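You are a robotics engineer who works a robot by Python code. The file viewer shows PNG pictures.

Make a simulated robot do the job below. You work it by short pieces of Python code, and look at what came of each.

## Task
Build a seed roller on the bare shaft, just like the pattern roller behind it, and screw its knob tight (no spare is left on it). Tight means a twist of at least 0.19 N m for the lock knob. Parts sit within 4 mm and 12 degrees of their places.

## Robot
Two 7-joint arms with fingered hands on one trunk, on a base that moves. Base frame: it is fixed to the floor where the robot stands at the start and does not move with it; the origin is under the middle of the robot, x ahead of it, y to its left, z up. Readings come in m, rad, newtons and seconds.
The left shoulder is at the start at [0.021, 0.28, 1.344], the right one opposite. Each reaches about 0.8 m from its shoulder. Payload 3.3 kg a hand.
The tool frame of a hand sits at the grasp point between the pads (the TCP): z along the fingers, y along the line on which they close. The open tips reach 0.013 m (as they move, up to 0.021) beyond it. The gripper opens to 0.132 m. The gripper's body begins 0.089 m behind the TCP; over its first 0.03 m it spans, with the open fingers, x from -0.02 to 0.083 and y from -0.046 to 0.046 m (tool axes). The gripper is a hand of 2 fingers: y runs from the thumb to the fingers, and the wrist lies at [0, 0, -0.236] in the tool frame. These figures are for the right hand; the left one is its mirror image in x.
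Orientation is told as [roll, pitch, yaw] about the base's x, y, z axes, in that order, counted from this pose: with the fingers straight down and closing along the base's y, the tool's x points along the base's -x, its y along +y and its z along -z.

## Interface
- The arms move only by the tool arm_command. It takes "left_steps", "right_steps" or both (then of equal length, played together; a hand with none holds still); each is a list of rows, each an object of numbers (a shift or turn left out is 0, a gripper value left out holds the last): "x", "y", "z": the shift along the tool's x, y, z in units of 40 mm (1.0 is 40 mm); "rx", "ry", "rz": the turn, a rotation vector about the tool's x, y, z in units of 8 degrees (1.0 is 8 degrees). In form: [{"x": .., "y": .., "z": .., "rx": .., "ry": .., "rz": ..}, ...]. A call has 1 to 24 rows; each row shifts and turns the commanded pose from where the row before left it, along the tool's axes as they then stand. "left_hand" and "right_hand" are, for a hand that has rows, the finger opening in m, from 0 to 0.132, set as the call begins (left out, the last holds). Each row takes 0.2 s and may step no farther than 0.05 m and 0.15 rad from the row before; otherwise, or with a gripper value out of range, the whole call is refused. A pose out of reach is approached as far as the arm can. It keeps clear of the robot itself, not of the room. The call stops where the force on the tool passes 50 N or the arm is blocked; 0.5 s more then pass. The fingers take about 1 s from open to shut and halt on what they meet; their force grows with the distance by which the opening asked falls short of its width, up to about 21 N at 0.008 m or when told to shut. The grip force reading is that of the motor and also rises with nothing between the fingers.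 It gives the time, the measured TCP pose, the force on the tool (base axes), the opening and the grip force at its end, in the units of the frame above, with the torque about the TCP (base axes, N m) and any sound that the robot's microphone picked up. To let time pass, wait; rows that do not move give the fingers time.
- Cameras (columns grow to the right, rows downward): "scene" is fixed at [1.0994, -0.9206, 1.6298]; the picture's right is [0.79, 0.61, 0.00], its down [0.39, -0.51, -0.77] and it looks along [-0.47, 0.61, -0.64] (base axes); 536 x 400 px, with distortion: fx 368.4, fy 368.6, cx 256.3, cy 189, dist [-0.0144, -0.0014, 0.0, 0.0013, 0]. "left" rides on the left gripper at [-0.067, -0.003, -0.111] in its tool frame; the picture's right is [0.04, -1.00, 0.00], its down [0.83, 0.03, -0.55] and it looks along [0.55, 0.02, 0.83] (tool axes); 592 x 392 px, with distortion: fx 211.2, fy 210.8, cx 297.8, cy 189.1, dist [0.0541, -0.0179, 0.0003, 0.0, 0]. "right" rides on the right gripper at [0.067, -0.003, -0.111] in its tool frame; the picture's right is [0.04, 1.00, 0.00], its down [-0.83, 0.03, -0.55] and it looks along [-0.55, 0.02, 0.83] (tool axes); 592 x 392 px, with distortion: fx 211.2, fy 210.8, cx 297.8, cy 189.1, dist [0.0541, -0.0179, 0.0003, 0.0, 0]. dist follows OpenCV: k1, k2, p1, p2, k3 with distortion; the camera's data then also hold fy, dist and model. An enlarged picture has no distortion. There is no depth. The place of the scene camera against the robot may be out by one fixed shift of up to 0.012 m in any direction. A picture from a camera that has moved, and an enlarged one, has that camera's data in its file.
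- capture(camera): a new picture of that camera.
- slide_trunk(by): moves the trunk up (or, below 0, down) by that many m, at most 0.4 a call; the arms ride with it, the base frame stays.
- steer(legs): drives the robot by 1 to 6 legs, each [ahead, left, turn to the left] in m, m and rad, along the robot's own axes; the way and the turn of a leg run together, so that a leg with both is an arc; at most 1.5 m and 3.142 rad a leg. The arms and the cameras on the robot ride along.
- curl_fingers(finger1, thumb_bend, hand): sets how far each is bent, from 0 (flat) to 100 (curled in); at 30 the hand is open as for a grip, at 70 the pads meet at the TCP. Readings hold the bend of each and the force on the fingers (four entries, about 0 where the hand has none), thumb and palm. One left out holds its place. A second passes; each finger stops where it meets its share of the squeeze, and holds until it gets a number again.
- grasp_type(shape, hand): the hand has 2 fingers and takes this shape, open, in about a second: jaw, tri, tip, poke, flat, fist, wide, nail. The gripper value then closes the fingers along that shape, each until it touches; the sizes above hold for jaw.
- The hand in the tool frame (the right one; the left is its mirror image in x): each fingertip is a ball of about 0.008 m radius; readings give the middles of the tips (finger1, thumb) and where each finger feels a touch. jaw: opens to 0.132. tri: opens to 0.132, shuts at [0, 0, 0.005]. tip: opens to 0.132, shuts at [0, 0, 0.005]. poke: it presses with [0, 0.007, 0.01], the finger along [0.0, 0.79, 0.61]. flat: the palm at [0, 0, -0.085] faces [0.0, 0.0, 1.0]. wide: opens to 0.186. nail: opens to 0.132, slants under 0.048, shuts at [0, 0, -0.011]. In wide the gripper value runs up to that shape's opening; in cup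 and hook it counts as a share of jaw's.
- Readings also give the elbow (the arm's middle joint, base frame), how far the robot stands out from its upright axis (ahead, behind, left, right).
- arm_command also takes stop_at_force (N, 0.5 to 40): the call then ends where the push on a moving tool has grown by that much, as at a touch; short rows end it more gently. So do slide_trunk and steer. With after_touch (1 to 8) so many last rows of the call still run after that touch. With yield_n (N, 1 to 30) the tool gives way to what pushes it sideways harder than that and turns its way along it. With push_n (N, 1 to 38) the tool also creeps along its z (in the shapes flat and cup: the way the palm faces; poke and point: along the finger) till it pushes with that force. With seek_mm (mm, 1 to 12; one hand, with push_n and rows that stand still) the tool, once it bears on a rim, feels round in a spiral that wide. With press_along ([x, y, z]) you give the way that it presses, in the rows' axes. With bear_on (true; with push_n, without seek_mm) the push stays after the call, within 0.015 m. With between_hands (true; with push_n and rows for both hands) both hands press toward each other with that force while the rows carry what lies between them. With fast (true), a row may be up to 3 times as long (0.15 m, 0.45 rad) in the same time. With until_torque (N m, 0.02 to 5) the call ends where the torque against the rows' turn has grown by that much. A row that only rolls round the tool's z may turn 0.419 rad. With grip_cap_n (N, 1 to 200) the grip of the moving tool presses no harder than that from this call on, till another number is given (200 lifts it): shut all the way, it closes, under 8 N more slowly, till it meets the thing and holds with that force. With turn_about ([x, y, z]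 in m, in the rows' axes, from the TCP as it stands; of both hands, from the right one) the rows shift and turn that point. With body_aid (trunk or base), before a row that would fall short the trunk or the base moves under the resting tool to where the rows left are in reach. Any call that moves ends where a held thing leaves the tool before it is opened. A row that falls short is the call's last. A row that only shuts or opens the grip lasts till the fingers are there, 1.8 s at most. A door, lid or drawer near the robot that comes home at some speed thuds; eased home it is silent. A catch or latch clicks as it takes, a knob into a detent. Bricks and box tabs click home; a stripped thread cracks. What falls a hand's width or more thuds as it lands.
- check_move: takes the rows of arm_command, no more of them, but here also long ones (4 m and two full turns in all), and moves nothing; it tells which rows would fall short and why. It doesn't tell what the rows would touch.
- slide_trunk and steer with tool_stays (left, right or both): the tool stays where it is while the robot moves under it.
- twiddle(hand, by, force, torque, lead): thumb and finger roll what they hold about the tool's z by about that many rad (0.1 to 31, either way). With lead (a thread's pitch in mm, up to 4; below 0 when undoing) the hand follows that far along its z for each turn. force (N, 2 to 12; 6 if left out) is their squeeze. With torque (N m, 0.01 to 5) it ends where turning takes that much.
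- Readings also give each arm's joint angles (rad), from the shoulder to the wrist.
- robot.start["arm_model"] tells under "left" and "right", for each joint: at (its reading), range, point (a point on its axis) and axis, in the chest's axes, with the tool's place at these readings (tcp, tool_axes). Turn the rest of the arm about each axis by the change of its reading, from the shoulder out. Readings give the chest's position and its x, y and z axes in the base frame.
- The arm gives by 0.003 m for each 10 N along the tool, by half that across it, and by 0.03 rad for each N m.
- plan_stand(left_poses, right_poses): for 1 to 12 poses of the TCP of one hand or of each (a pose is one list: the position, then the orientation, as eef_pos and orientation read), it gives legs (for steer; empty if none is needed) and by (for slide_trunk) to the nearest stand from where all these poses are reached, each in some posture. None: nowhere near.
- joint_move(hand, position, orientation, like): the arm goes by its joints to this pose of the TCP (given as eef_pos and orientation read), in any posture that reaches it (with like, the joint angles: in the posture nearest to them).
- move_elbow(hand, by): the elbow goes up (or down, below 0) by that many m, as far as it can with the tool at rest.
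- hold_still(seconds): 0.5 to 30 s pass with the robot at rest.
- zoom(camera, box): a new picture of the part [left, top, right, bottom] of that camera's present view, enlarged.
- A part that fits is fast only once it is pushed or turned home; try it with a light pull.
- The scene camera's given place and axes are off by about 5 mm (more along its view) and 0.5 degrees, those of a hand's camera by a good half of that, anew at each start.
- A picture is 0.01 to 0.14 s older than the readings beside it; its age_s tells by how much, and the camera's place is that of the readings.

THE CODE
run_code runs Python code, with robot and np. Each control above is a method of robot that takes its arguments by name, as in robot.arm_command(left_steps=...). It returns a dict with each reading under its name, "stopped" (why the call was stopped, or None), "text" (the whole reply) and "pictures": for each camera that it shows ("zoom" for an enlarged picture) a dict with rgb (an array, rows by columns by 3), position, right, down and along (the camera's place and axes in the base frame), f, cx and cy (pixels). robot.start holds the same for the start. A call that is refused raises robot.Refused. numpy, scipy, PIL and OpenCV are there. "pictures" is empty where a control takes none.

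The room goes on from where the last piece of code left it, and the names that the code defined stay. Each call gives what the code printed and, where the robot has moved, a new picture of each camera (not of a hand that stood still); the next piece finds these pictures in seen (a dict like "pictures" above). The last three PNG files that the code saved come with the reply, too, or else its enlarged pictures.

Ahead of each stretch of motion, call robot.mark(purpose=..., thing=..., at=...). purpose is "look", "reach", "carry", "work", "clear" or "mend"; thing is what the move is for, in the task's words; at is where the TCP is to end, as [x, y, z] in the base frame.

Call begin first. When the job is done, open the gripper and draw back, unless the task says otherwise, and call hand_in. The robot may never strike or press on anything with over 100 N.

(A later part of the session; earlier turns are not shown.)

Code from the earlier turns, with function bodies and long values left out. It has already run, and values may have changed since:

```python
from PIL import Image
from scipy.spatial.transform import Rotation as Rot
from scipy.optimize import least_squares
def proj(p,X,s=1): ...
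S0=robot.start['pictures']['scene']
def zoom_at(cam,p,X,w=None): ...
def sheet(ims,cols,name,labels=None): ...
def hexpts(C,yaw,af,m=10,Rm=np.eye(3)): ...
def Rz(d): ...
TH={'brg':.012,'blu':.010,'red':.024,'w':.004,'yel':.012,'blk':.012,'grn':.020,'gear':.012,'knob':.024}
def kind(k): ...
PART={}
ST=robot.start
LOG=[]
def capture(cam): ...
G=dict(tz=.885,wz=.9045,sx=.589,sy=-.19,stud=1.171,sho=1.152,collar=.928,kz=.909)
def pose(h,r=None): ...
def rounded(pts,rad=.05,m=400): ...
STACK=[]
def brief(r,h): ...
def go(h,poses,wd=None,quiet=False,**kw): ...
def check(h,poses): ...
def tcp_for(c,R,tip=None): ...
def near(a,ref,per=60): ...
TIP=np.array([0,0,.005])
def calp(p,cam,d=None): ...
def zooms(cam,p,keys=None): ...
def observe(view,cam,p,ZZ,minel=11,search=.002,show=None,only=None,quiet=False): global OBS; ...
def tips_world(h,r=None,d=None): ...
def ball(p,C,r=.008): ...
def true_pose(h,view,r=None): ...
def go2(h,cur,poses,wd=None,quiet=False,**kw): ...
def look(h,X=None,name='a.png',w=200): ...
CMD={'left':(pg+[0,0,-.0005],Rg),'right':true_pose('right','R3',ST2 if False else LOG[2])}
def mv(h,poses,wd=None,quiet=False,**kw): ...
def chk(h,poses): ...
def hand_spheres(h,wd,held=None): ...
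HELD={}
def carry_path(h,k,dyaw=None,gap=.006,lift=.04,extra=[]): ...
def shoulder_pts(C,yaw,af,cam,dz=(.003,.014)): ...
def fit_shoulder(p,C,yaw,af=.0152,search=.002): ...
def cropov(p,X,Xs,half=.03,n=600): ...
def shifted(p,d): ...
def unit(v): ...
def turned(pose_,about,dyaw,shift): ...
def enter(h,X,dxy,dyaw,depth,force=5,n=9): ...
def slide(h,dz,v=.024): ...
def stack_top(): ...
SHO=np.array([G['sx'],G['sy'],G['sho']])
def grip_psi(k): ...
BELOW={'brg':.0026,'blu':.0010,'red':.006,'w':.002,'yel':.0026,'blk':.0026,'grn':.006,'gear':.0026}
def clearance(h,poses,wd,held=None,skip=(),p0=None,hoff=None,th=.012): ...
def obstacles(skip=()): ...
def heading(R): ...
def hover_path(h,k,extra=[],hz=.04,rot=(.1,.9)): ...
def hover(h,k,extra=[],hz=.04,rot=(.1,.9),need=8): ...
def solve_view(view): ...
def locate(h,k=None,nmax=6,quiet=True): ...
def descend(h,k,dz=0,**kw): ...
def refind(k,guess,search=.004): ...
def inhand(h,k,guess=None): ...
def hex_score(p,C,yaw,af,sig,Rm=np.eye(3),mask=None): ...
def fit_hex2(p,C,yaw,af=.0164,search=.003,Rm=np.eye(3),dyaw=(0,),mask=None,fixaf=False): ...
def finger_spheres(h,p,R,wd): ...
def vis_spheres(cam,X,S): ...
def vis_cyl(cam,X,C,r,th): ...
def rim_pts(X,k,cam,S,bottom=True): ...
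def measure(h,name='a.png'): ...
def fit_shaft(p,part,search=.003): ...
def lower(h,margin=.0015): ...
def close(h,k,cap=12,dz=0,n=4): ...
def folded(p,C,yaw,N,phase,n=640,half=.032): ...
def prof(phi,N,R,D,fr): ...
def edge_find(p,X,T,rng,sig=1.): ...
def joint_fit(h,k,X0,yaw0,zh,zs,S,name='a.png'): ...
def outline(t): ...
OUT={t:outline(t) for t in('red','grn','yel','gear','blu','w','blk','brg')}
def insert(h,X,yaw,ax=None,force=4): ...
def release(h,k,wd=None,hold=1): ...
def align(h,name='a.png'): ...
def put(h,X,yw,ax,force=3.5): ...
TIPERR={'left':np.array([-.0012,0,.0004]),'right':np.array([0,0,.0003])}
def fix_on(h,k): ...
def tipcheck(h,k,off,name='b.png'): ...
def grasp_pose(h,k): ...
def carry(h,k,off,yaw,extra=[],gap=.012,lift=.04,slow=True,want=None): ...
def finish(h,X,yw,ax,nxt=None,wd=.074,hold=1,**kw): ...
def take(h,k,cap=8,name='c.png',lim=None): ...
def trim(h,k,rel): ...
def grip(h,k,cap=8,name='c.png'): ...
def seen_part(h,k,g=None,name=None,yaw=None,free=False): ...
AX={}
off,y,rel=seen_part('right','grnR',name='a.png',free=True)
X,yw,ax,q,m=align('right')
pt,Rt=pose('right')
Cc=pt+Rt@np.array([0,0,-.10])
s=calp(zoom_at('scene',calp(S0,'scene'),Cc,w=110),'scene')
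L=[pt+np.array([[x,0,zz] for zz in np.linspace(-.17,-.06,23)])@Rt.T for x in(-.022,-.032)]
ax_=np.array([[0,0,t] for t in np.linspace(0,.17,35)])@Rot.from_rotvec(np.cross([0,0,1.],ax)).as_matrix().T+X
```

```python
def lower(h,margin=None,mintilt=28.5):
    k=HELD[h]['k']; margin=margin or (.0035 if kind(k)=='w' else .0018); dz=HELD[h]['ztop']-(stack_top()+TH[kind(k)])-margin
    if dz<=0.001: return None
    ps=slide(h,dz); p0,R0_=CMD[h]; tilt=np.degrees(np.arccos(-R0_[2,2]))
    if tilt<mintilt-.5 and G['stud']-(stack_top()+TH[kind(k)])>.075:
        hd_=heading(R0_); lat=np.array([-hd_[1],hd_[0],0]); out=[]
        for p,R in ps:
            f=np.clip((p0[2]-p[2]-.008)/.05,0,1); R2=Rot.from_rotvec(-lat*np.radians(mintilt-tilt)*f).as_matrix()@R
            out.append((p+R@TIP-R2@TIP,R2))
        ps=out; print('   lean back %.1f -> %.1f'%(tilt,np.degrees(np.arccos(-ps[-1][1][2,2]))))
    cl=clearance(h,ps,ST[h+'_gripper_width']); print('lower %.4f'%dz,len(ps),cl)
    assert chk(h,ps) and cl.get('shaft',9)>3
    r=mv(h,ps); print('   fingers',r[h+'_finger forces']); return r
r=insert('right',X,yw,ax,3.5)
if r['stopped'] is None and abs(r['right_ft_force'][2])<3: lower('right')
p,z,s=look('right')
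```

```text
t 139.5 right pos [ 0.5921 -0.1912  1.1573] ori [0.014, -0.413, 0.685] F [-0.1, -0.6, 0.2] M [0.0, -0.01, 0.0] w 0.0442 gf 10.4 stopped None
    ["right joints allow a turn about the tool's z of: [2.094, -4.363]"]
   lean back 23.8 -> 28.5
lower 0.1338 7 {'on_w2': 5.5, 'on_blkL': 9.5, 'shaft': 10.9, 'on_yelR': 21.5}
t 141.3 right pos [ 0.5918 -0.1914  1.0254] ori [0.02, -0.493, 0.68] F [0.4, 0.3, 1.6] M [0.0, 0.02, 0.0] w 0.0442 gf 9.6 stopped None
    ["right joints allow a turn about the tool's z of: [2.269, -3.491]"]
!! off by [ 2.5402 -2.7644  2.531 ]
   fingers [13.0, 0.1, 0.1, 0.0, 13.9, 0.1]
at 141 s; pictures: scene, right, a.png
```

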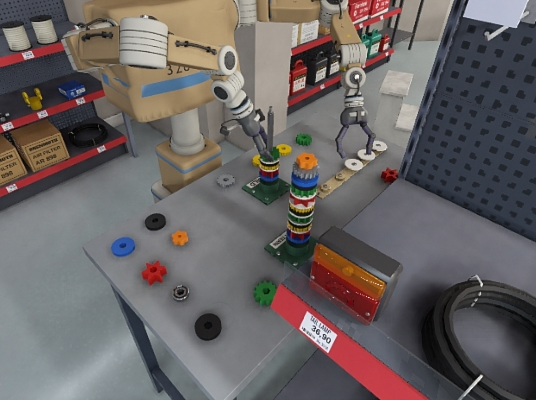

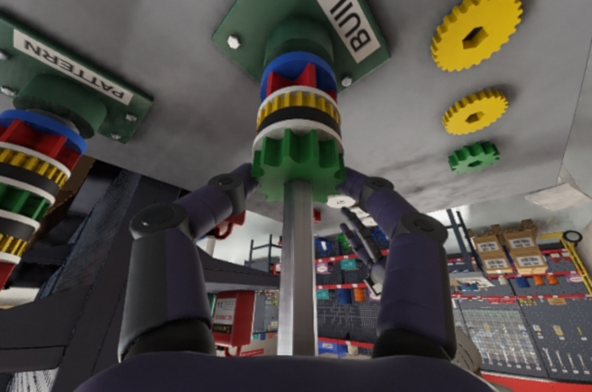

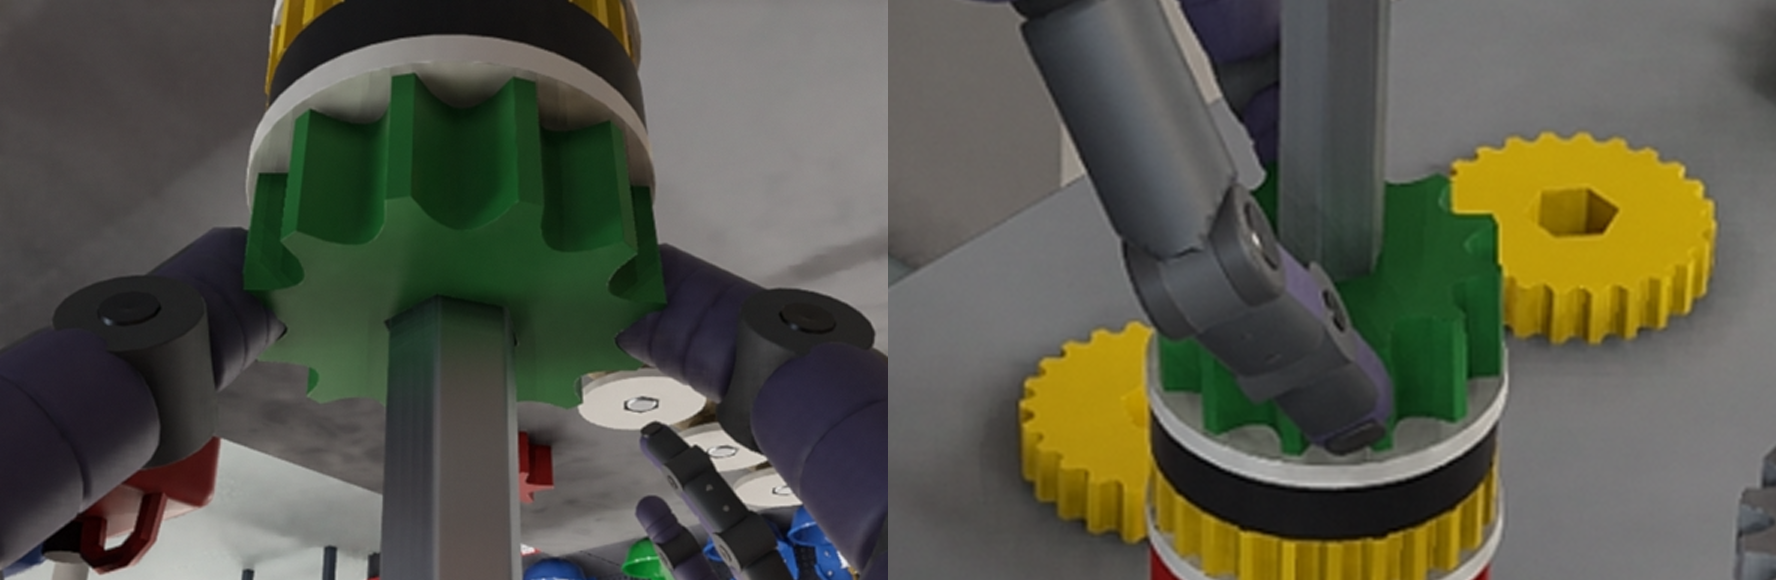

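```python
STACK.append('grnR'); BELOW.update(grn=.004,red=.005)
release('right','grnR',wd=.074,hold=2); hover('right','blkR')
def take(h,k,cap=8,name='c.png'):
    fix_on(h,k); r=descend(h,k); touch=r[h+'_finger forces'][0]+r[h+'_finger forces'][4]; print('   touch',r[h+'_finger forces'])
    t=kind(k); lo,hi={'w':(.0011,.0030),'red':(.003,.008),'grn':(.0025,.006),'blu':(-.001,.003)}.get(t,(.0008,.004))
    off,y,rel=seen_part(h,k)
    for _ in range(2):
        e=rel-TIPERR[h]
        if (lo<e[2]<hi or (touch>1.5 and t not in('w','red','grn'))) and abs(e[0])<.0028 and abs(e[1])<.0035: break
        print('   trim',e*1e3); assert np.linalg.norm(e-[0,0,BELOW[t]])<.006
        off,y,rel=trim(h,k,rel); touch=ST[h+'_finger forces'][0]+ST[h+'_finger forces'][4]
    else:
        e=rel-TIPERR[h]; assert lo<e[2]<hi
    close(h,k,cap=cap); off,y,rel=seen_part(h,k,name=name,free=t in('red','grn'))
    w=ST[h+'_gripper_width']; assert {'red':.026,'grn':.040,'brg':.034}.get(t,.049)<w and ST[h+'_grip_force']>4
    return off,y
off,y=take('left','w3')
carry('left','w3',off,y,gap=.013)
X,yw,ax,q,m=align('left')
```

```text
release 6 {'on_w2': 10.4, 'on_grnR': 10.8, 'on_blkL': 14.1, 'shaft': 21.4}
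t 143.9 right pos [ 0.5452 -0.232   1.0584] ori [0.02, -0.494, 0.68] F [0.3, 0.3, 0.0] M [0.02, 0.03, 0.01] w 0.0758 gf 0.1 stopped None
    ["right joints allow a turn about the tool's z of: [1.92, -4.189]"]
hover blkR 10 {'blkR': 32.8, 'table': 41.1, 'knob': 54.0, 'on_grnR': 54.8}
t 147.0 right pos [ 0.4304 -0.5137  0.9369] ori [0.012, -0.52, 0.823] F [0.0, -0.7, 0.8] M [0.02, 0.02, -0.02] w 0.0758 gf 0.1 stopped None
    ["right joints allow a turn about the tool's z of: [3.316, -2.618]"]
!! off by [ 2.2828 -2.8585  2.3349]
seen w3 top from tips (along,left,up) [  4.2  -1.8 -39.9] yaw 49.6 pitch 0.0 roll 0.0 dil [-0.    0.11] inl 0.99
   fix [-3.   4.9  2.3] yaw 49.6 vs 50.1 ori err [1.9 4.3 2.3]
descend w3 3 {'w4': 4.1, 'table': 9.7, 'redF': 55.4, 'w5': 66.6}
t 148.6 left pos [0.7555 0.0735 0.9009] ori [0.013, 0.519, 2.454] F [-0.3, 0.1, -0.5] M [0.01, -0.01, -0.02] w 0.0735 gf 0.1 stopped None
    ["left joints allow a turn about the tool's z of: [3.316, -3.316]"]
!! off by [ 3.7797 -3.7303 -2.1814]
   touch [0.0, 0.0, 0.1, 0.0, 0.0, 0.1]
seen w3 top from tips (along,left,up) [-5.8  0.3  3.5] yaw 49.6 pitch -0.0 roll -0.0 dil [-0.    0.11] inl 0.99
   trim [-4.5988  0.3201  3.0845]
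t 149.3 left pos [0.7518 0.0772 0.9015] ori [0.013, 0.521, 2.454] F [0.1, 0.5, -0.1] M [0.02, 0.01, 0.01] w 0.0735 gf 0.1 stopped None
    ["left joints allow a turn about the tool's z of: [3.316, -3.316]"]
!! off by [ 3.3466 -3.2829 -2.666 ]
seen w3 top from tips (along,left,up) [ 0.5 -1.   2.9] yaw 49.5 pitch 0.0 roll 0.0 dil [-0.    0.11] inl 0.99
t 150.6 left pos [0.75   0.0767 0.9024] ori [0.013, 0.519, 2.454] F [0.7, 0.8, 0.1] M [0.0, 0.01, -0.06] w 0.0548 gf 8.2 stopped None
    ["left joints allow a turn about the tool's z of: [3.316, -3.316]"]
   fingers [7.5, 0.0, 0.1, 0.0, 7.6, 0.0] [[-0.0007, 0.0361, 0.005], [0.0003, -0.0363, 0.0043]]
seen w3 top from tips (along,left,up) [2.2 0.5 3. ] yaw 47.7 pitch 0.0 roll -0.3 dil [-0.    0.11] inl 0.99
carry w3 17 heading -34.0 {'shaft': 14.0, 'w4': 26.7, 'table': 36.3, 'redF': 64.6}
t 155.1 left pos [ 0.5882 -0.1854  1.1872] ori [0.018, 0.52, 2.553] F [-0.3, 0.0, -0.3] M [-0.01, 0.02, 0.01] w 0.0547 gf 8.1 stopped None
    ["left joints allow a turn about the tool's z of: [4.538, -1.571]"]
shaft [-0.7 -0.6 -0.3] ac 18.27 sc 0.40 n 59 | hole yaw 52.9 af 16.98 sc 0.45 | rim: scale -1.5% off (-0.0,-0.1) pitch 0.2 deg | scene sc 0.37 nhex 60
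hole-shaft [-2.78  0.72 34.52] miss 0.03 w [0.69 0.66 0.3 ]  by size [-2.21  0.3  34.13]  planned z 34.0
joint: hole-shaft [-2.87  0.7  34.69] yaw 53.0 pitch 0.2 roll -0.2 dil [-0.01  0.13 -0.08  0.34] rng -0.5 sd [0.09 0.1  0.07 1.71 0.18 0.16] n [140, 72, 120, 55] inl 0.95
at 155 s; pictures: scene, right, left, c.png, a.png
```

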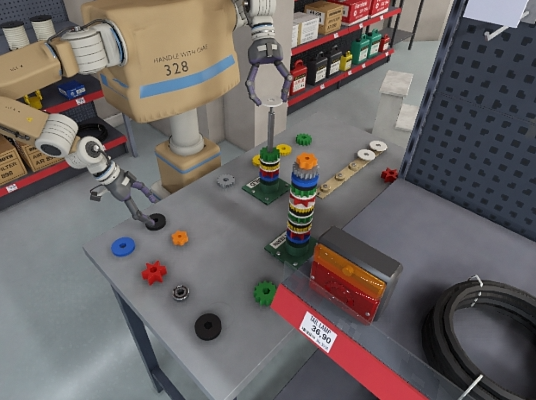

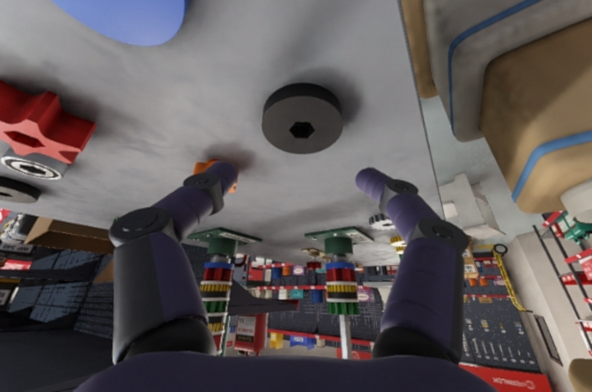

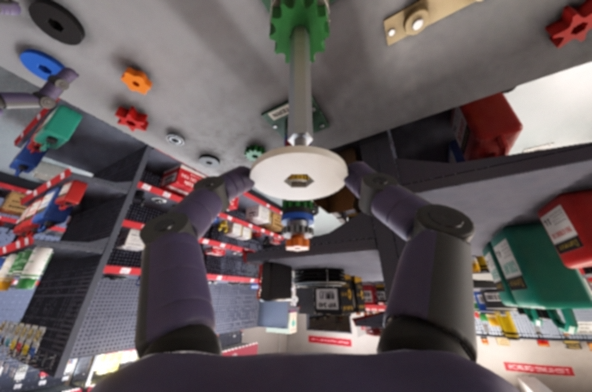

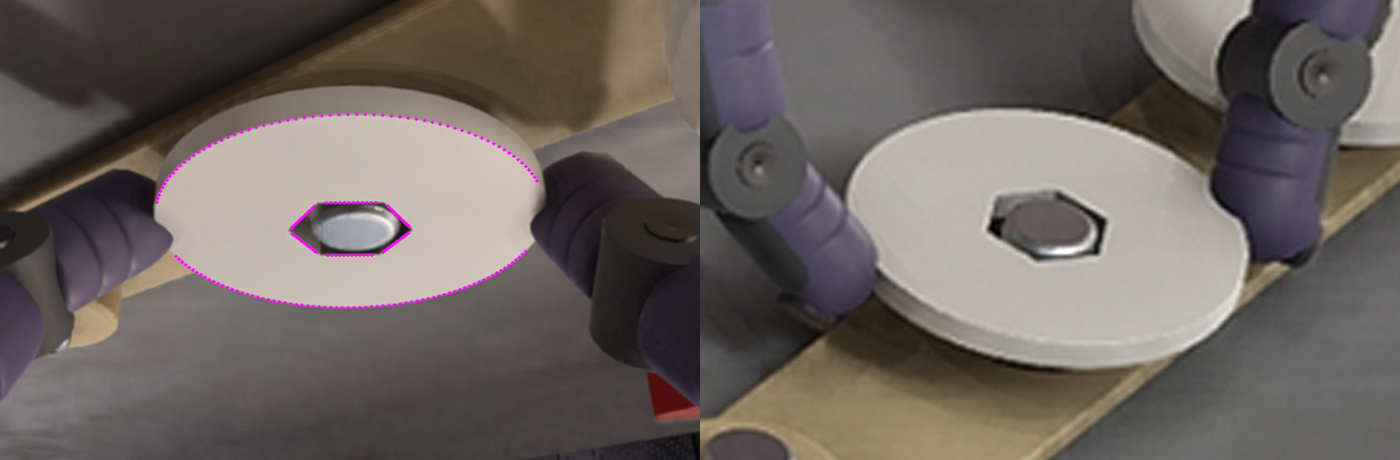

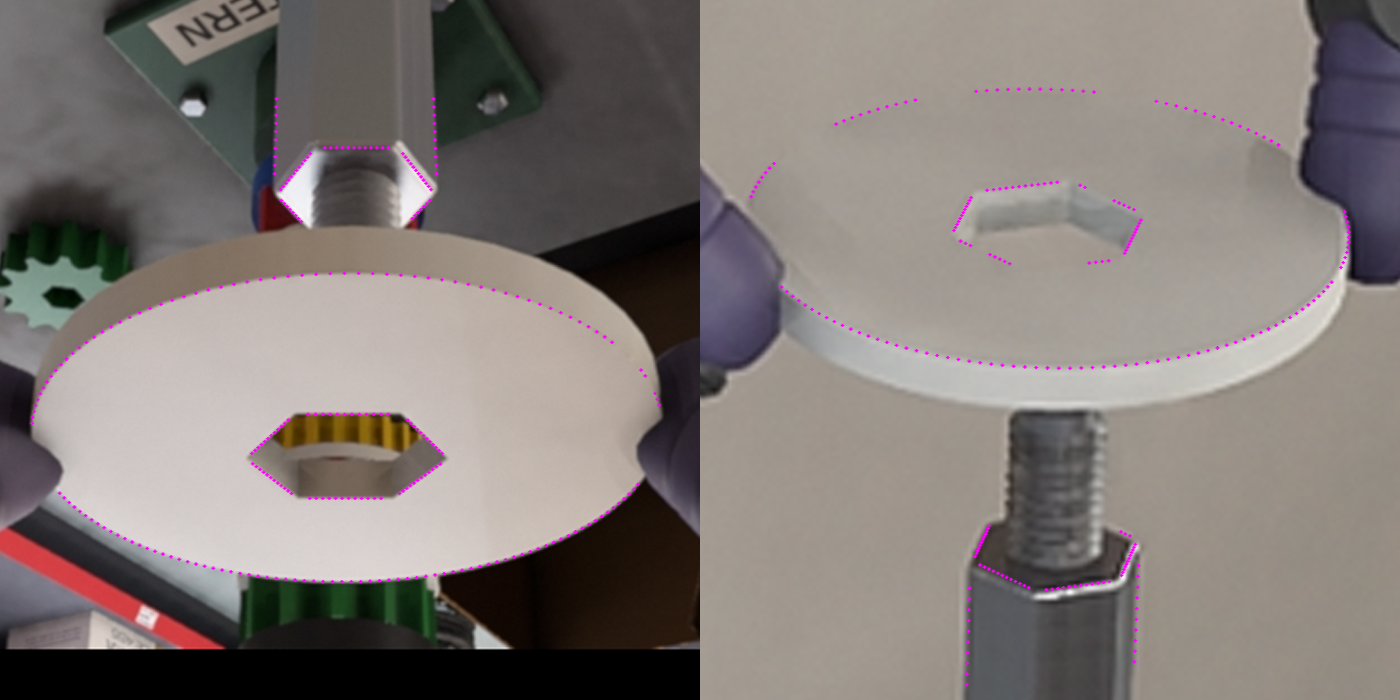

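```python
ARR={'right':np.array([0.4304,-0.5137,0.9369]),'left':pose('left')[0]}
def mv(h,poses,wd=None,quiet=False,**kw):
    r=go2(h,CMD[h],poses,wd,quiet,**kw)
    CMD[h]=poses[-1] if r['stopped'] is None else pose(h); ARR[h]=pose(h)[0]
    if np.linalg.norm(CMD[h][0]-pose(h)[0])>.007: print('!! off by',(pose(h)[0]-CMD[h][0])*1e3)
    return r
def fix_on(h,k):
    off,y,rel=seen_part(h,k,g=PART[k]['c'])
    R=pose(h)[1]; B=Rz(np.degrees(np.arctan2(R[1,1],R[0,1]))+(-90 if h=='right' else 90)); drift=pose(h)[0]-ARR[h]
    pn=PART[k]['c']-R@off+B@TIPERR[h]-drift
    print('   fix',np.round((pn-CMD[h][0])*1e3,1),'drift',np.round(drift*1e3,1),'read-new',np.round((ARR[h]-pn)*1e3,1),'yaw %.1f vs %.1f'%(y,PART[k]['yaw']))
    assert np.linalg.norm(pn-CMD[h][0])<.009 and abs(y-PART[k]['yaw'])<3
    CMD[h]=(pn,CMD[h][1])
finish('left',X,yw,ax,'yel1')
off,y=take('right','blkR')
carry('right','blkR',off,y)
X,yw,ax,q,m=align('right')
```

```text
t 157.2 left pos [ 0.5896 -0.1858  1.1515] ori [0.012, 0.521, 2.566] F [0.7, -0.4, -0.2] M [0.02, 0.01, 0.05] w 0.0547 gf 8.2 stopped None
    ["left joints allow a turn about the tool's z of: [4.538, -1.571]"]
lower 0.1181 7 {'on_grnR': 3.6, 'on_w2': 16.2, 'shaft': 17.8, 'on_blkL': 20.3}
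t 159.0 left pos [ 0.5892 -0.1866  1.0326] ori [0.012, 0.521, 2.565] F [0.4, -0.3, 0.3] M [0.03, -0.03, 0.02] w 0.0547 gf 7.9 stopped None
    ["left joints allow a turn about the tool's z of: [4.538, -1.571]"]
   fingers [7.3, 0.0, 0.1, 0.1, 7.2, 0.0]
release 5 {'on_w3': 6.5, 'on_grnR': 12.9, 'on_w2': 20.0, 'shaft': 22.5}
t 161.7 left pos [ 0.5366 -0.1509  1.0662] ori [0.012, 0.521, 2.566] F [0.7, 0.3, -0.6] M [0.02, -0.01, -0.03] w 0.0737 gf 0.0 stopped None
    ["left joints allow a turn about the tool's z of: [4.712, -1.222]"]
hover yel1 6 {'yel1': 32.4, 'table': 41.2, 'on_w3': 48.8, 'on_grnR': 55.9}
t 164.0 left pos [ 0.4811 -0.087   0.936 ] ori [0.01, 0.519, 2.088] F [-0.1, 0.1, -0.1] M [-0.04, -0.01, 0.0] w 0.0737 gf 0.1 stopped None
    ["left joints allow a turn about the tool's z of: [3.491, -2.269]"]
seen blkR top from tips (along,left,up) [  1.1   2.2 -38.4] yaw 17.8 pitch -0.0 roll 0.0 dil [-0.    0.09] inl 0.97
   fix [ 0.3 -2.6  2.6] drift [ 0.1 -0.3 -0.5] read-new [ 2.  -0.3 -0.2] yaw 17.8 vs 17.6
descend blkR 3 {'table': 1.1, 'blu2': 38.1, 'knob': 47.7, 'redR': 89.4}
t 165.1 right pos [ 0.4314 -0.5117  0.8947] ori [0.01, -0.524, 0.823] F [0.0, 1.1, 4.2] M [-0.15, -0.13, 0.0] w 0.0746 gf 0.1 stopped None
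    ["right joints allow a turn about the tool's z of: [3.491, -2.443]"]
   touch [0.1, 0.0, 0.1, 0.0, 3.7, 0.0]
seen blkR top from tips (along,left,up) [-1.8  2.2  3.4] yaw 17.6 pitch 0.0 roll 0.0 dil [-0.    0.09] inl 0.99
t 166.1 right pos [ 0.4302 -0.5114  0.8946] ori [0.008, -0.526, 0.823] F [1.1, 0.1, 3.4] M [-0.06, -0.09, 0.01] w 0.053 gf 8.3 stopped None
    ["right joints allow a turn about the tool's z of: [3.491, -2.443]"]
   fingers [7.1, 0.0, 0.0, 0.0, 10.4, 0.0] [[0.0004, 0.0342, 0.0045], [0.0001, -0.0363, 0.0046]]
seen blkR top from tips (along,left,up) [-1.6 -2.2  3.7] yaw 17.8 pitch -0.0 roll 0.0 dil [-0.    0.09] inl 0.98
carry blkR 18 heading 23.4 {'shaft': 13.0, 'table': 27.9, 'knob': 54.3, 'blu2': 55.7}
right hand would fall short: row 7, 8, 9, 10, 11, 12, 13, 14, 15 (row 7: joint 4 at its end (1 is at the shoulder); short by 0.025 m and 0.035 rad; another posture of the arm reaches the last pose; with body_aid the robot looks for a place from which the rows are in reach)
Traceback (most recent call last):
  File "code69", line 17, in <module>
    carry('right','blkR',off,y)
    ~~~~~^^^^^^^^^^^^^^^^^^^^^^
  File "code60", line 15, in carry
    assert min(v for j,v in cl.items() if j!='table')>4 and len(ps)<=24 and chk(h,ps)
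           ^^^^^^^^^^^^^^^^^^^^^^^^^^^^^^^^^^^^^^^^^^^^^^^^^^^^^^^^^^^^^^^^^^^^^^^^^^
AssertionError
at 166 s; pictures: scene, right, left, b.png, c.png
```

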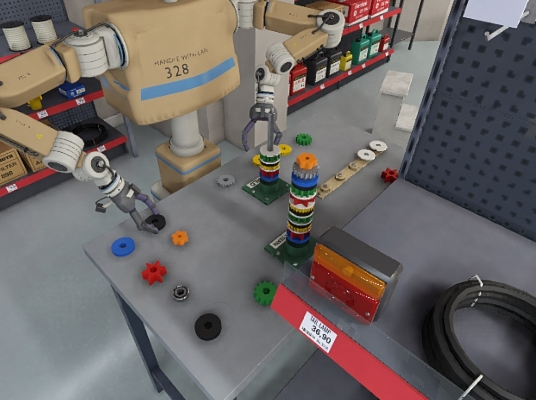

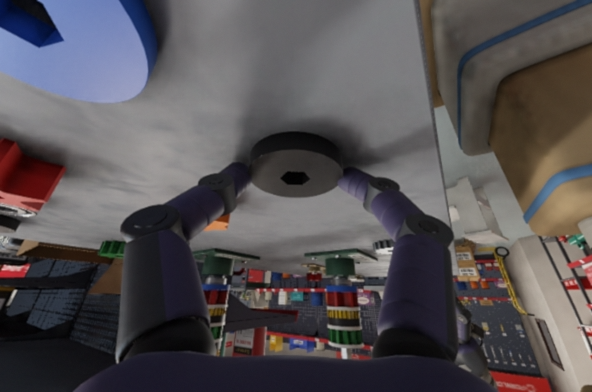

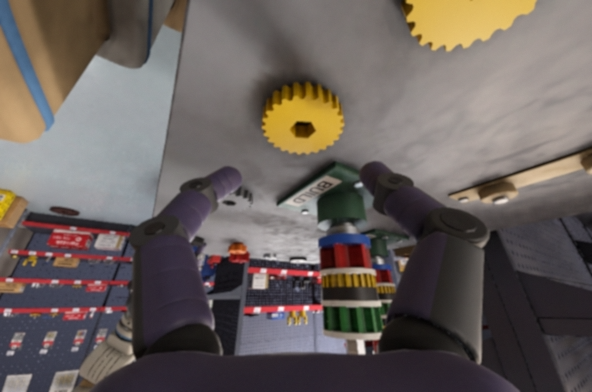

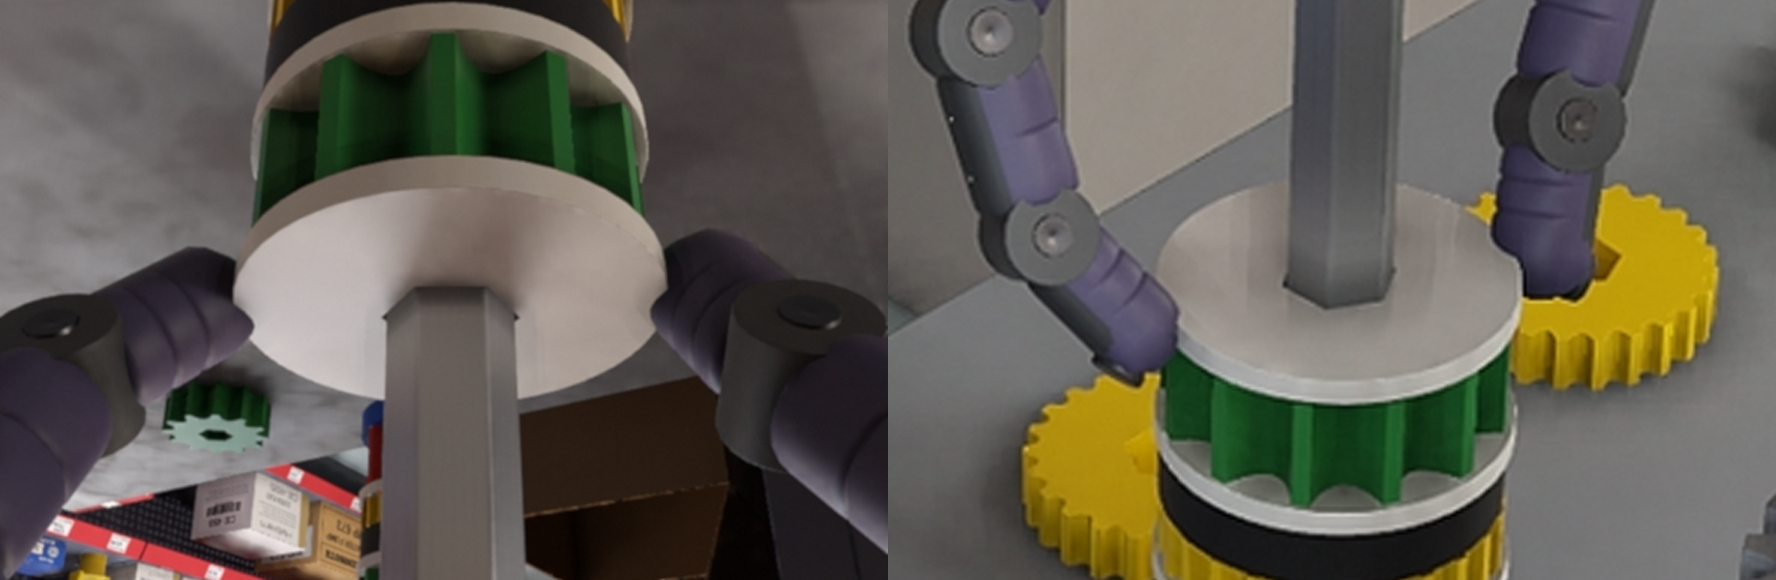

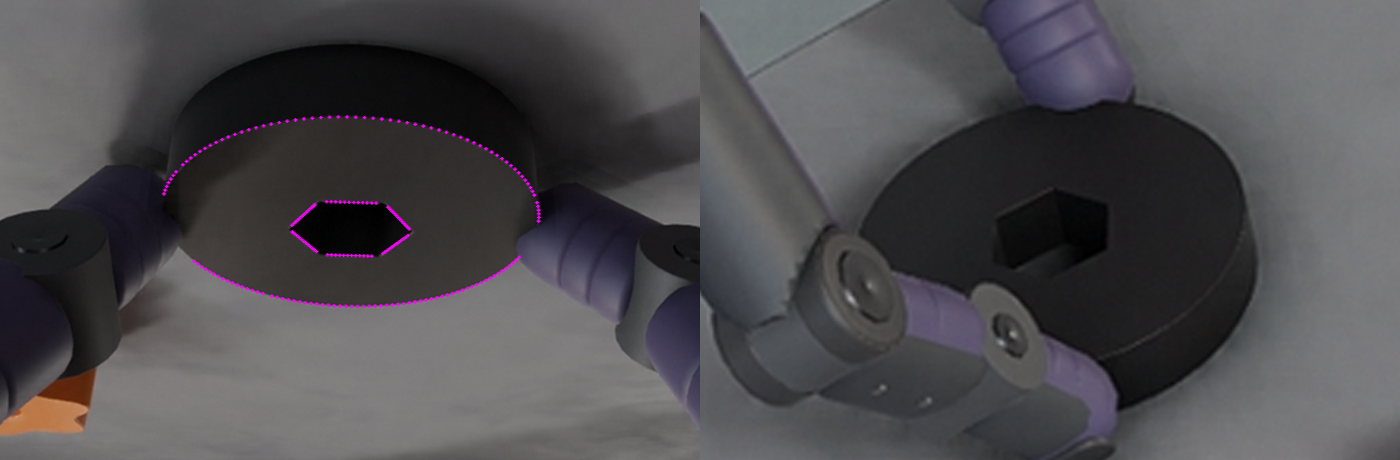

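```python
carry('right','blkR',off,y,extra=[np.array([.575,-.39,1.02])])
X,yw,ax,q,m=align('right')
```

```text
carry blkR 19 heading 23.4 {'shaft': 13.0, 'table': 27.2, 'knob': 46.1, 'blu2': 55.4}
t 171.1 right pos [ 0.5934 -0.1895  1.1925] ori [0.003, -0.524, 0.404] F [0.4, -0.6, 0.8] M [0.03, -0.02, -0.01] w 0.0525 gf 8.5 stopped None
    ["right joints allow a turn about the tool's z of: [1.745, -4.712]"]
shaft [ 0.3 -0.4  0.1] ac 17.92 sc 0.26 n 49 | hole yaw 53.8 af 16.98 sc 0.46 | rim: scale -0.3% off (0.2,-0.0) pitch 0.0 deg | scene sc 0.81 nhex 40
hole-shaft [ 1.07 -1.37 38.88] miss -1.01 w [0.21 0.61 0.77]  by size [ 0.6  -1.31 39.62]  planned z 41.0
joint: hole-shaft [ 1.53 -1.03 38.69] yaw 53.8 pitch 0.1 roll -0.3 dil [-0.01  0.09 -0.79 -0.7 ] rng 1.7 sd [0.15 0.09 0.09 1.96 0.18 0.17] n [135, 72, 89, 49] inl 0.91
at 171 s; pictures: scene, right, a.png
```

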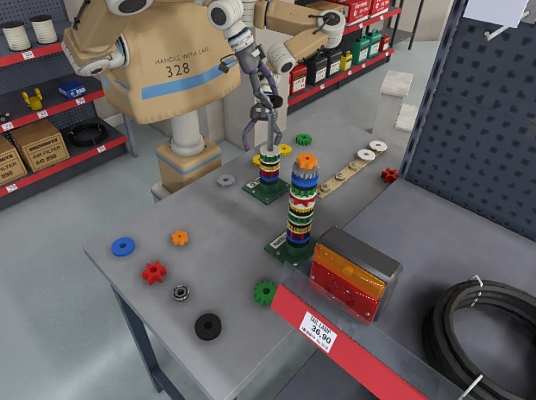

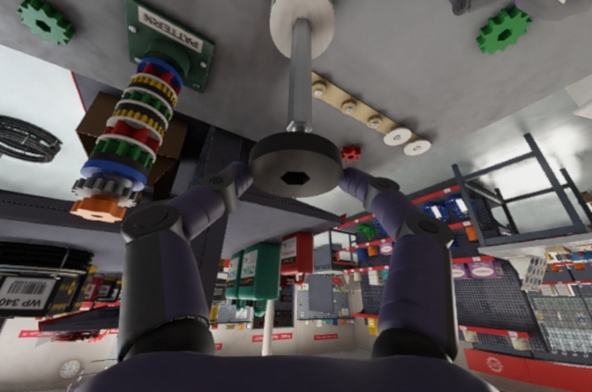

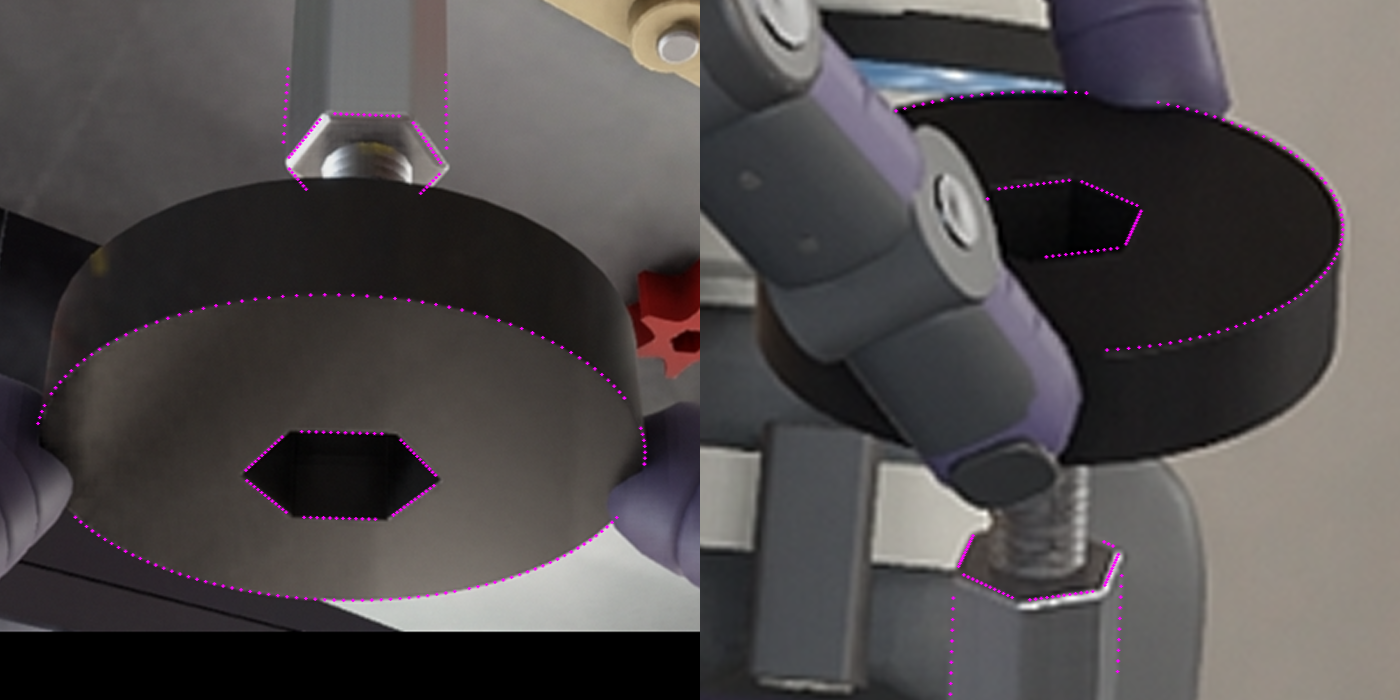

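```python
def joint_fit(h,k,X0,yaw0,zh,zs,S,name='a.png'):
    t=kind(k); O,OT=OUT[t]; H,HT=hexpts(np.zeros(3),0,.0167,m=12); Rc=CMD[h][1]
    psi=np.degrees(np.arctan2(Rc[1,1],Rc[0,1]))+(-90 if h=='right' else 90); hd_=Rz(psi)[:,0]; lat=Rz(psi)[:,1]
    def Rm(q): return Rot.from_rotvec(np.radians(q[4])*lat+np.radians(q[5])*hd_).as_matrix()@Rz(yaw0+q[3])
    def pts(q,i,which):
        P,T=(O,OT) if which==0 else (H,HT); N=np.cross(T,[0,0,1.])
        R=Rm(q); return (P+N*q[6+2*i+which]*1e-3)@R.T+X0+q[:3]*1e-3,T@R.T
    q=np.zeros(12); along=unit(SHO-zh['position']); up=unit(np.cross(along,np.cross([0,0,1.],along)))
    def cam(q,i): return shifted(zh,(along*q[10]+up*q[11])*1e-3) if i==0 else zs
    for it,(rh,rs) in enumerate(((12,5),(9,4),(6,3),(4,2),(3,2))):
        D=[]
        for i in(0,1):
            for which in(0,1):
                P,T=pts(q,i,which); c=cam(q,i); v=vis_spheres(c['position'],P,S); uv,n,w=edge_find(c,P,T,(rh,rs)[i]); D.append((i,which,uv,n,w*v))
        def res(q):
            out=[((proj(cam(q,i),pts(q,i,which)[0])-uv)*n).sum(1)*np.sqrt(w)/(.8,.5)[i] for i,which,uv,n,w in D]
            pr=np.r_[q[4:6]/8,(q[6:10]-np.array([0,.1,-.08,.05]))/np.array([.06,.15,.08,.25]),q[10]/1.2,q[11]/(.7 if h=='right' else .15)]
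            return np.concatenate(out+[np.tile(pr*3/6,36)])
        o=least_squares(res,q,loss='cauchy' if it>1 else 'soft_l1',f_scale=1.5); q=o.x
    sd=3*np.sqrt(np.diag(np.linalg.pinv(o.jac.T@o.jac))); f=o.fun[:-36*8]
    X=X0+q[:3]*1e-3; R=Rm(q); ax=R[:,2]; inl=np.mean(np.abs(f[f!=0])<1.5)
    print('joint: hole-shaft',np.round((X-SHO)*1e3,2),'yaw %.1f pitch %.1f roll %.1f'%(yaw0+q[3],q[4],q[5]),'dil',np.round(q[6:10],2),'rng %.1f up %.1f'%(q[10],q[11]),'sd',np.round(sd[:3],2),'n',[int((d[4]>0).sum()) for d in D],'inl %.2f'%inl)
    if name:
        mid=(X*.62+SHO*.38)
        sheet([cropov(cam(q,i),mid,[pts(q,i,wh)[0][D[2*i+wh][4]>0] for wh in(0,1)]+[shoulder_pts(SHO,G['syaw'],.0152,cam(q,i)['position'])[0]],half=.036,n=700) for i in(0,1)],2,name)
    return X,yaw0+q[3],ax,np.r_[q,inl]
X,yw,ax,q,m=align('right')
```

```text
shaft [ 0.3 -0.4  0.1] ac 17.91 sc 0.26 n 49 | hole yaw 53.8 af 16.97 sc 0.46 | rim: scale -0.4% off (0.2,-0.0) pitch 0.0 deg | scene sc 0.81 nhex 40
hole-shaft [ 0.98 -1.43 38.9 ] miss -1.09 w [0.21 0.61 0.77]  by size [ 0.6  -1.31 39.62]  planned z 41.0
joint: hole-shaft [ 0.83 -1.35 38.46] yaw 53.8 pitch -0.2 roll -0.3 dil [ 0.    0.11 -0.1  -0.  ] rng 0.6 up -0.8 sd [0.15 0.09 0.12] n [136, 72, 83, 48] inl 0.93
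at 171 s; pictures: a.png
```

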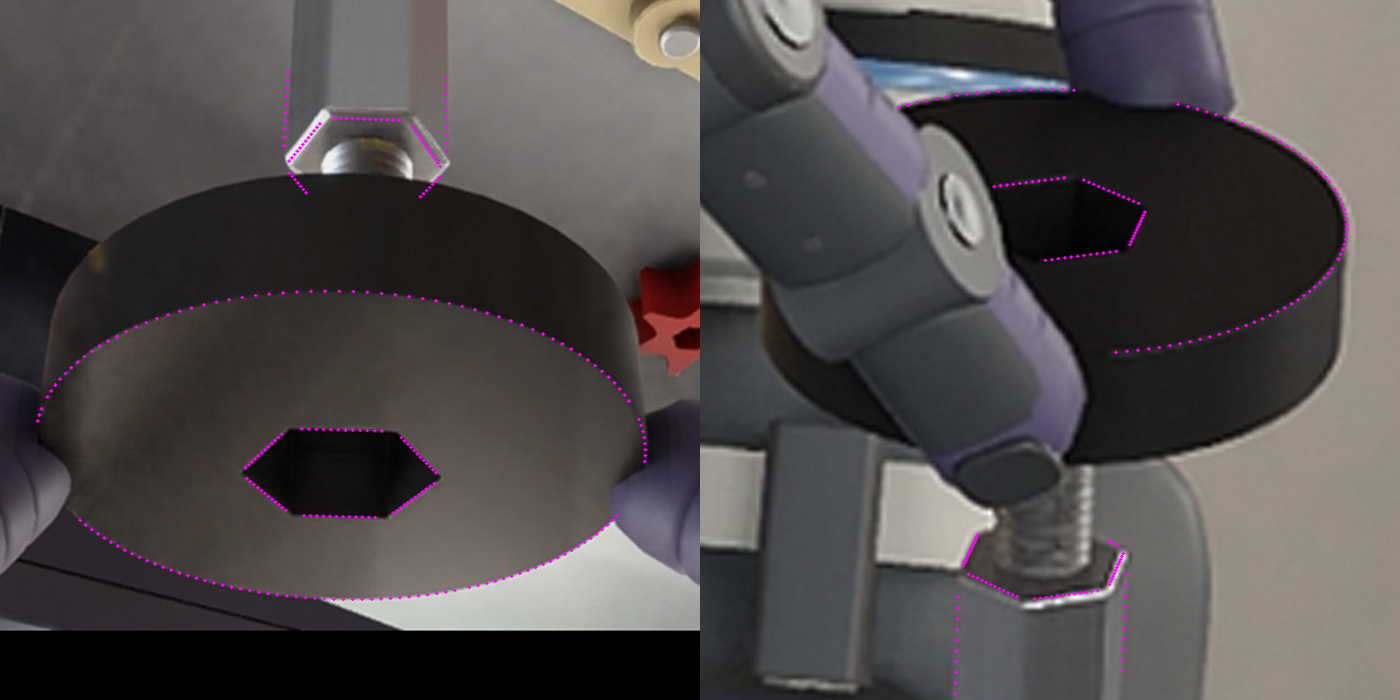

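```python
finish('right',X,yw,ax,'redR')
off,y=take('left','yel1')
carry('left','yel1',off,y)
X,yw,ax,q,m=align('left')
```

```text
t 173.3 right pos [ 0.5926 -0.1881  1.1555] ori [0.003, -0.524, 0.404] F [-1.3, -0.1, -0.8] M [0.0, 0.01, 0.01] w 0.0525 gf 7.9 stopped None
    ["right joints allow a turn about the tool's z of: [1.571, -4.712]"]
lower 0.1098 6 {'on_w3': 4.3, 'on_grnR': 9.6, 'shaft': 13.5, 'on_w2': 28.3}
t 174.9 right pos [ 0.5931 -0.1879  1.0441] ori [0.003, -0.524, 0.404] F [-0.5, -0.6, 0.4] M [-0.01, -0.01, -0.02] w 0.0525 gf 8.2 stopped None
    ["right joints allow a turn about the tool's z of: [1.745, -2.618]"]
   fingers [7.3, 0.0, 0.1, 0.0, 7.3, 0.0]
release 5 {'on_blkR': 4.3, 'on_w3': 8.6, 'on_grnR': 15.7, 'shaft': 21.7}
t 177.8 right pos [ 0.5347 -0.213   1.0798] ori [0.003, -0.524, 0.404] F [1.0, 0.0, 0.6] M [0.02, 0.0, 0.01] w 0.0741 gf 0.0 stopped None
    ["right joints allow a turn about the tool's z of: [1.222, -4.712]"]
hover redR 14 {'redR': 30.5, 'on_blkR': 43.1, 'on_w3': 48.7, 'table': 51.0}
t 181.8 right pos [ 0.567  -0.6331  0.9445] ori [0.001, -0.519, -0.085] F [0.3, -0.3, -0.7] M [-0.02, 0.03, 0.0] w 0.0598 gf 0.0 stopped None
    ["right joints allow a turn about the tool's z of: [2.443, -3.491]"]
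seen yel1 top from tips (along,left,up) [ -0.1   3.4 -38.4] yaw 21.9 pitch -0.0 roll -0.0 dil [-0.11  0.03] inl 0.97
   fix [-2.8 -0.4  2.6] drift [-0.7 -0.4 -1.4] read-new [-0.  -0.3 -1.1] yaw 21.9 vs 21.7
descend yel1 3 {'table': 1.2, 'yel2': 34.3, 'plate': 62.0, 'gear': 100.5}
t 182.8 left pos [ 0.4853 -0.0867  0.8932] ori [0.011, 0.52, 2.087] F [0.5, 1.5, 7.6] M [-0.01, -0.01, 0.01] w 0.0732 gf 0.1 stopped None
    ["left joints allow a turn about the tool's z of: [3.316, -2.793]"]
   touch [4.0, 0.0, 0.0, 0.0, 3.8, 0.0]
seen yel1 top from tips (along,left,up) [-1.6 -1.5  1.9] yaw 22.0 pitch -0.0 roll -0.0 dil [-0.13  0.04] inl 0.99
t 183.9 left pos [ 0.486  -0.086   0.8936] ori [0.003, 0.522, 2.084] F [2.0, -0.1, 7.0] M [0.04, -0.12, -0.01] w 0.0519 gf 7.4 stopped None
    ["left joints allow a turn about the tool's z of: [3.316, -2.793]"]
   fingers [8.5, 0.0, 0.1, 0.1, 10.9, 0.1] [[0.0004, 0.0346, 0.0046], [0.0003, -0.0349, 0.0044]]
seen yel1 top from tips (along,left,up) [-2.1  0.3  3.4] yaw 21.6 pitch -0.0 roll -0.2 dil [-0.13  0.03] inl 0.98
carry yel1 15 heading -28.8 {'shaft': 13.0, 'table': 28.5, 'yel2': 49.4, 'plate': 52.2}
left hand would fall short: row 7, 8 (row 7: joint 3, 4 at its end (1 is at the shoulder); short by 0.038 m and 0.07 rad; another posture of the arm reaches the last pose; with body_aid the robot looks for a place from which the rows are in reach)
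Traceback (most recent call last):
  File "code72", line 4, in <module>
    carry('left','yel1',off,y)
    ~~~~~^^^^^^^^^^^^^^^^^^^^^
  File "code60", line 15, in carry
    assert min(v for j,v in cl.items() if j!='table')>4 and len(ps)<=24 and chk(h,ps)
           ^^^^^^^^^^^^^^^^^^^^^^^^^^^^^^^^^^^^^^^^^^^^^^^^^^^^^^^^^^^^^^^^^^^^^^^^^^
AssertionError
at 184 s; pictures: scene, right, left, b.png, c.png
```

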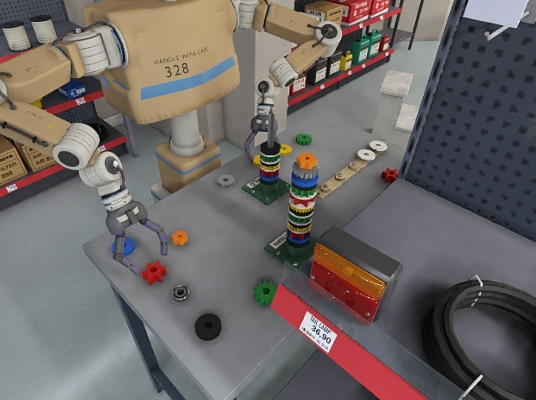

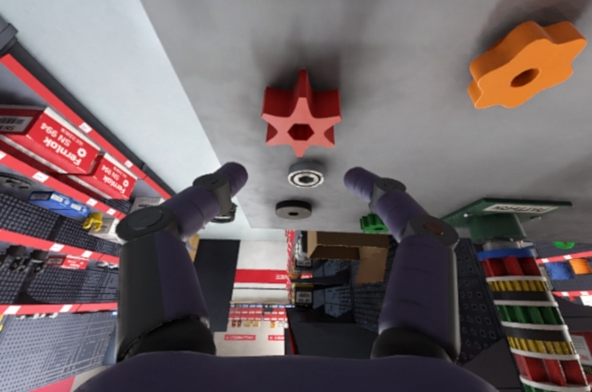

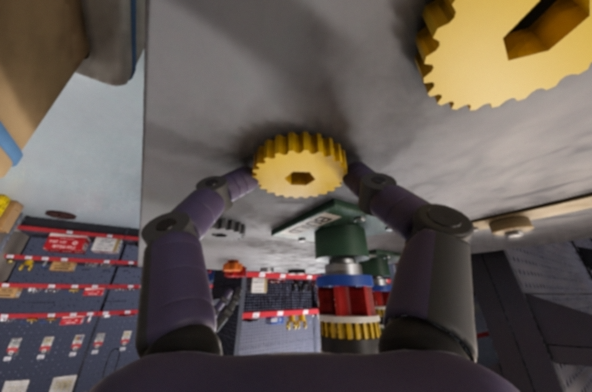

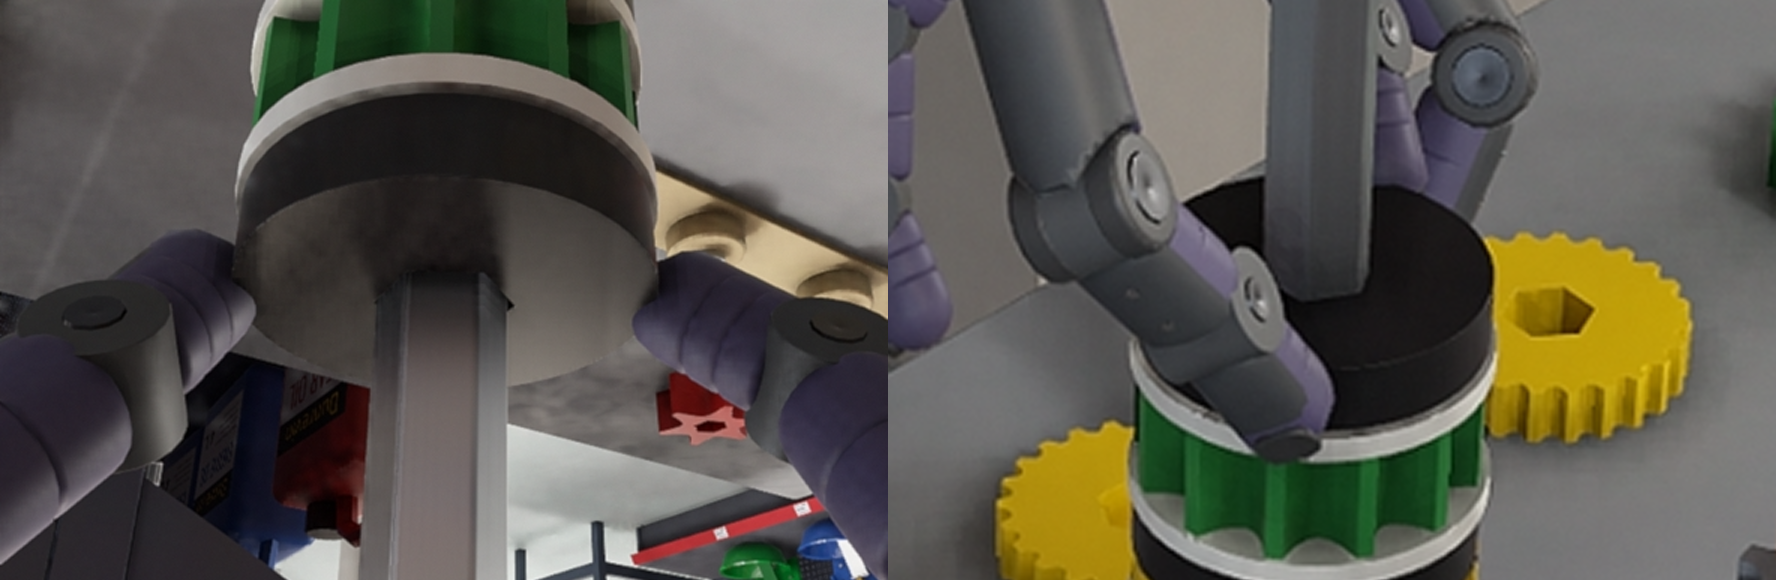

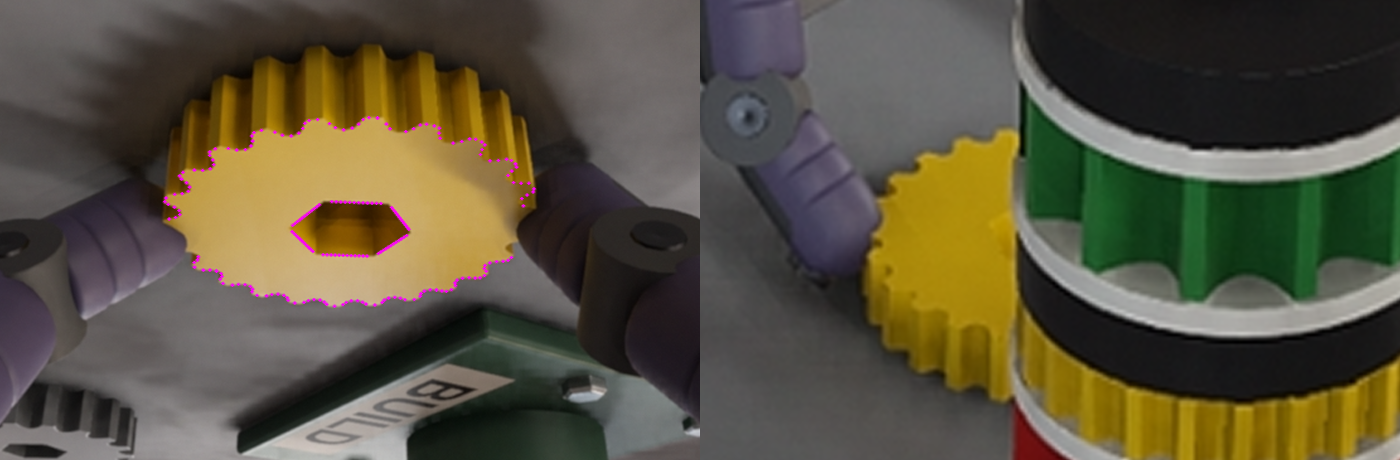

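```python
def carry_any(h,k,off,y,opts,**kw):
    t=ST['time']
    for ex in opts:
        try: return carry(h,k,off,y,extra=[np.array(e,float) for e in ex],**kw)
        except AssertionError:
            if ST['time']!=t: raise
    raise RuntimeError('no way found')
carry_any('left','yel1',off,y,[[[.545,-.105,1.02]],[[.565,-.095,1.0]],[[.59,-.085,1.0]]])
X,yw,ax,q,m=align('left')
```

```text
carry yel1 15 heading -28.8 {'shaft': 13.0, 'table': 28.6, 'on_blkR': 37.2, 'on_w3': 38.3}
t 187.4 left pos [ 0.5906 -0.1875  1.1913] ori [0.009, 0.518, 2.645] F [0.2, 0.6, -0.8] M [-0.02, 0.0, -0.02] w 0.0521 gf 8.2 stopped None
    ["left joints allow a turn about the tool's z of: [4.712, -1.571]"]
shaft [-0.1  0.1 -0.2] ac 18.40 sc 0.37 n 39 | hole yaw 53.3 af 16.87 sc 0.51 |  | scene sc 0.30 nhex 60
hole-shaft [-0.45  0.64 38.03] miss 0.12 w [0.64 0.67 0.37]  by size [-0.69  0.75 38.17]  planned z 41.0
joint: hole-shaft [-0.71  0.77 38.18] yaw 53.7 pitch -0.0 roll -0.0 dil [-0.02  0.06 -0.09  0.15] rng -0.1 up -0.0 sd [0.14 0.1  0.1 ] n [156, 72, 131, 65] inl 0.96
at 187 s; pictures: scene, left, a.png
```

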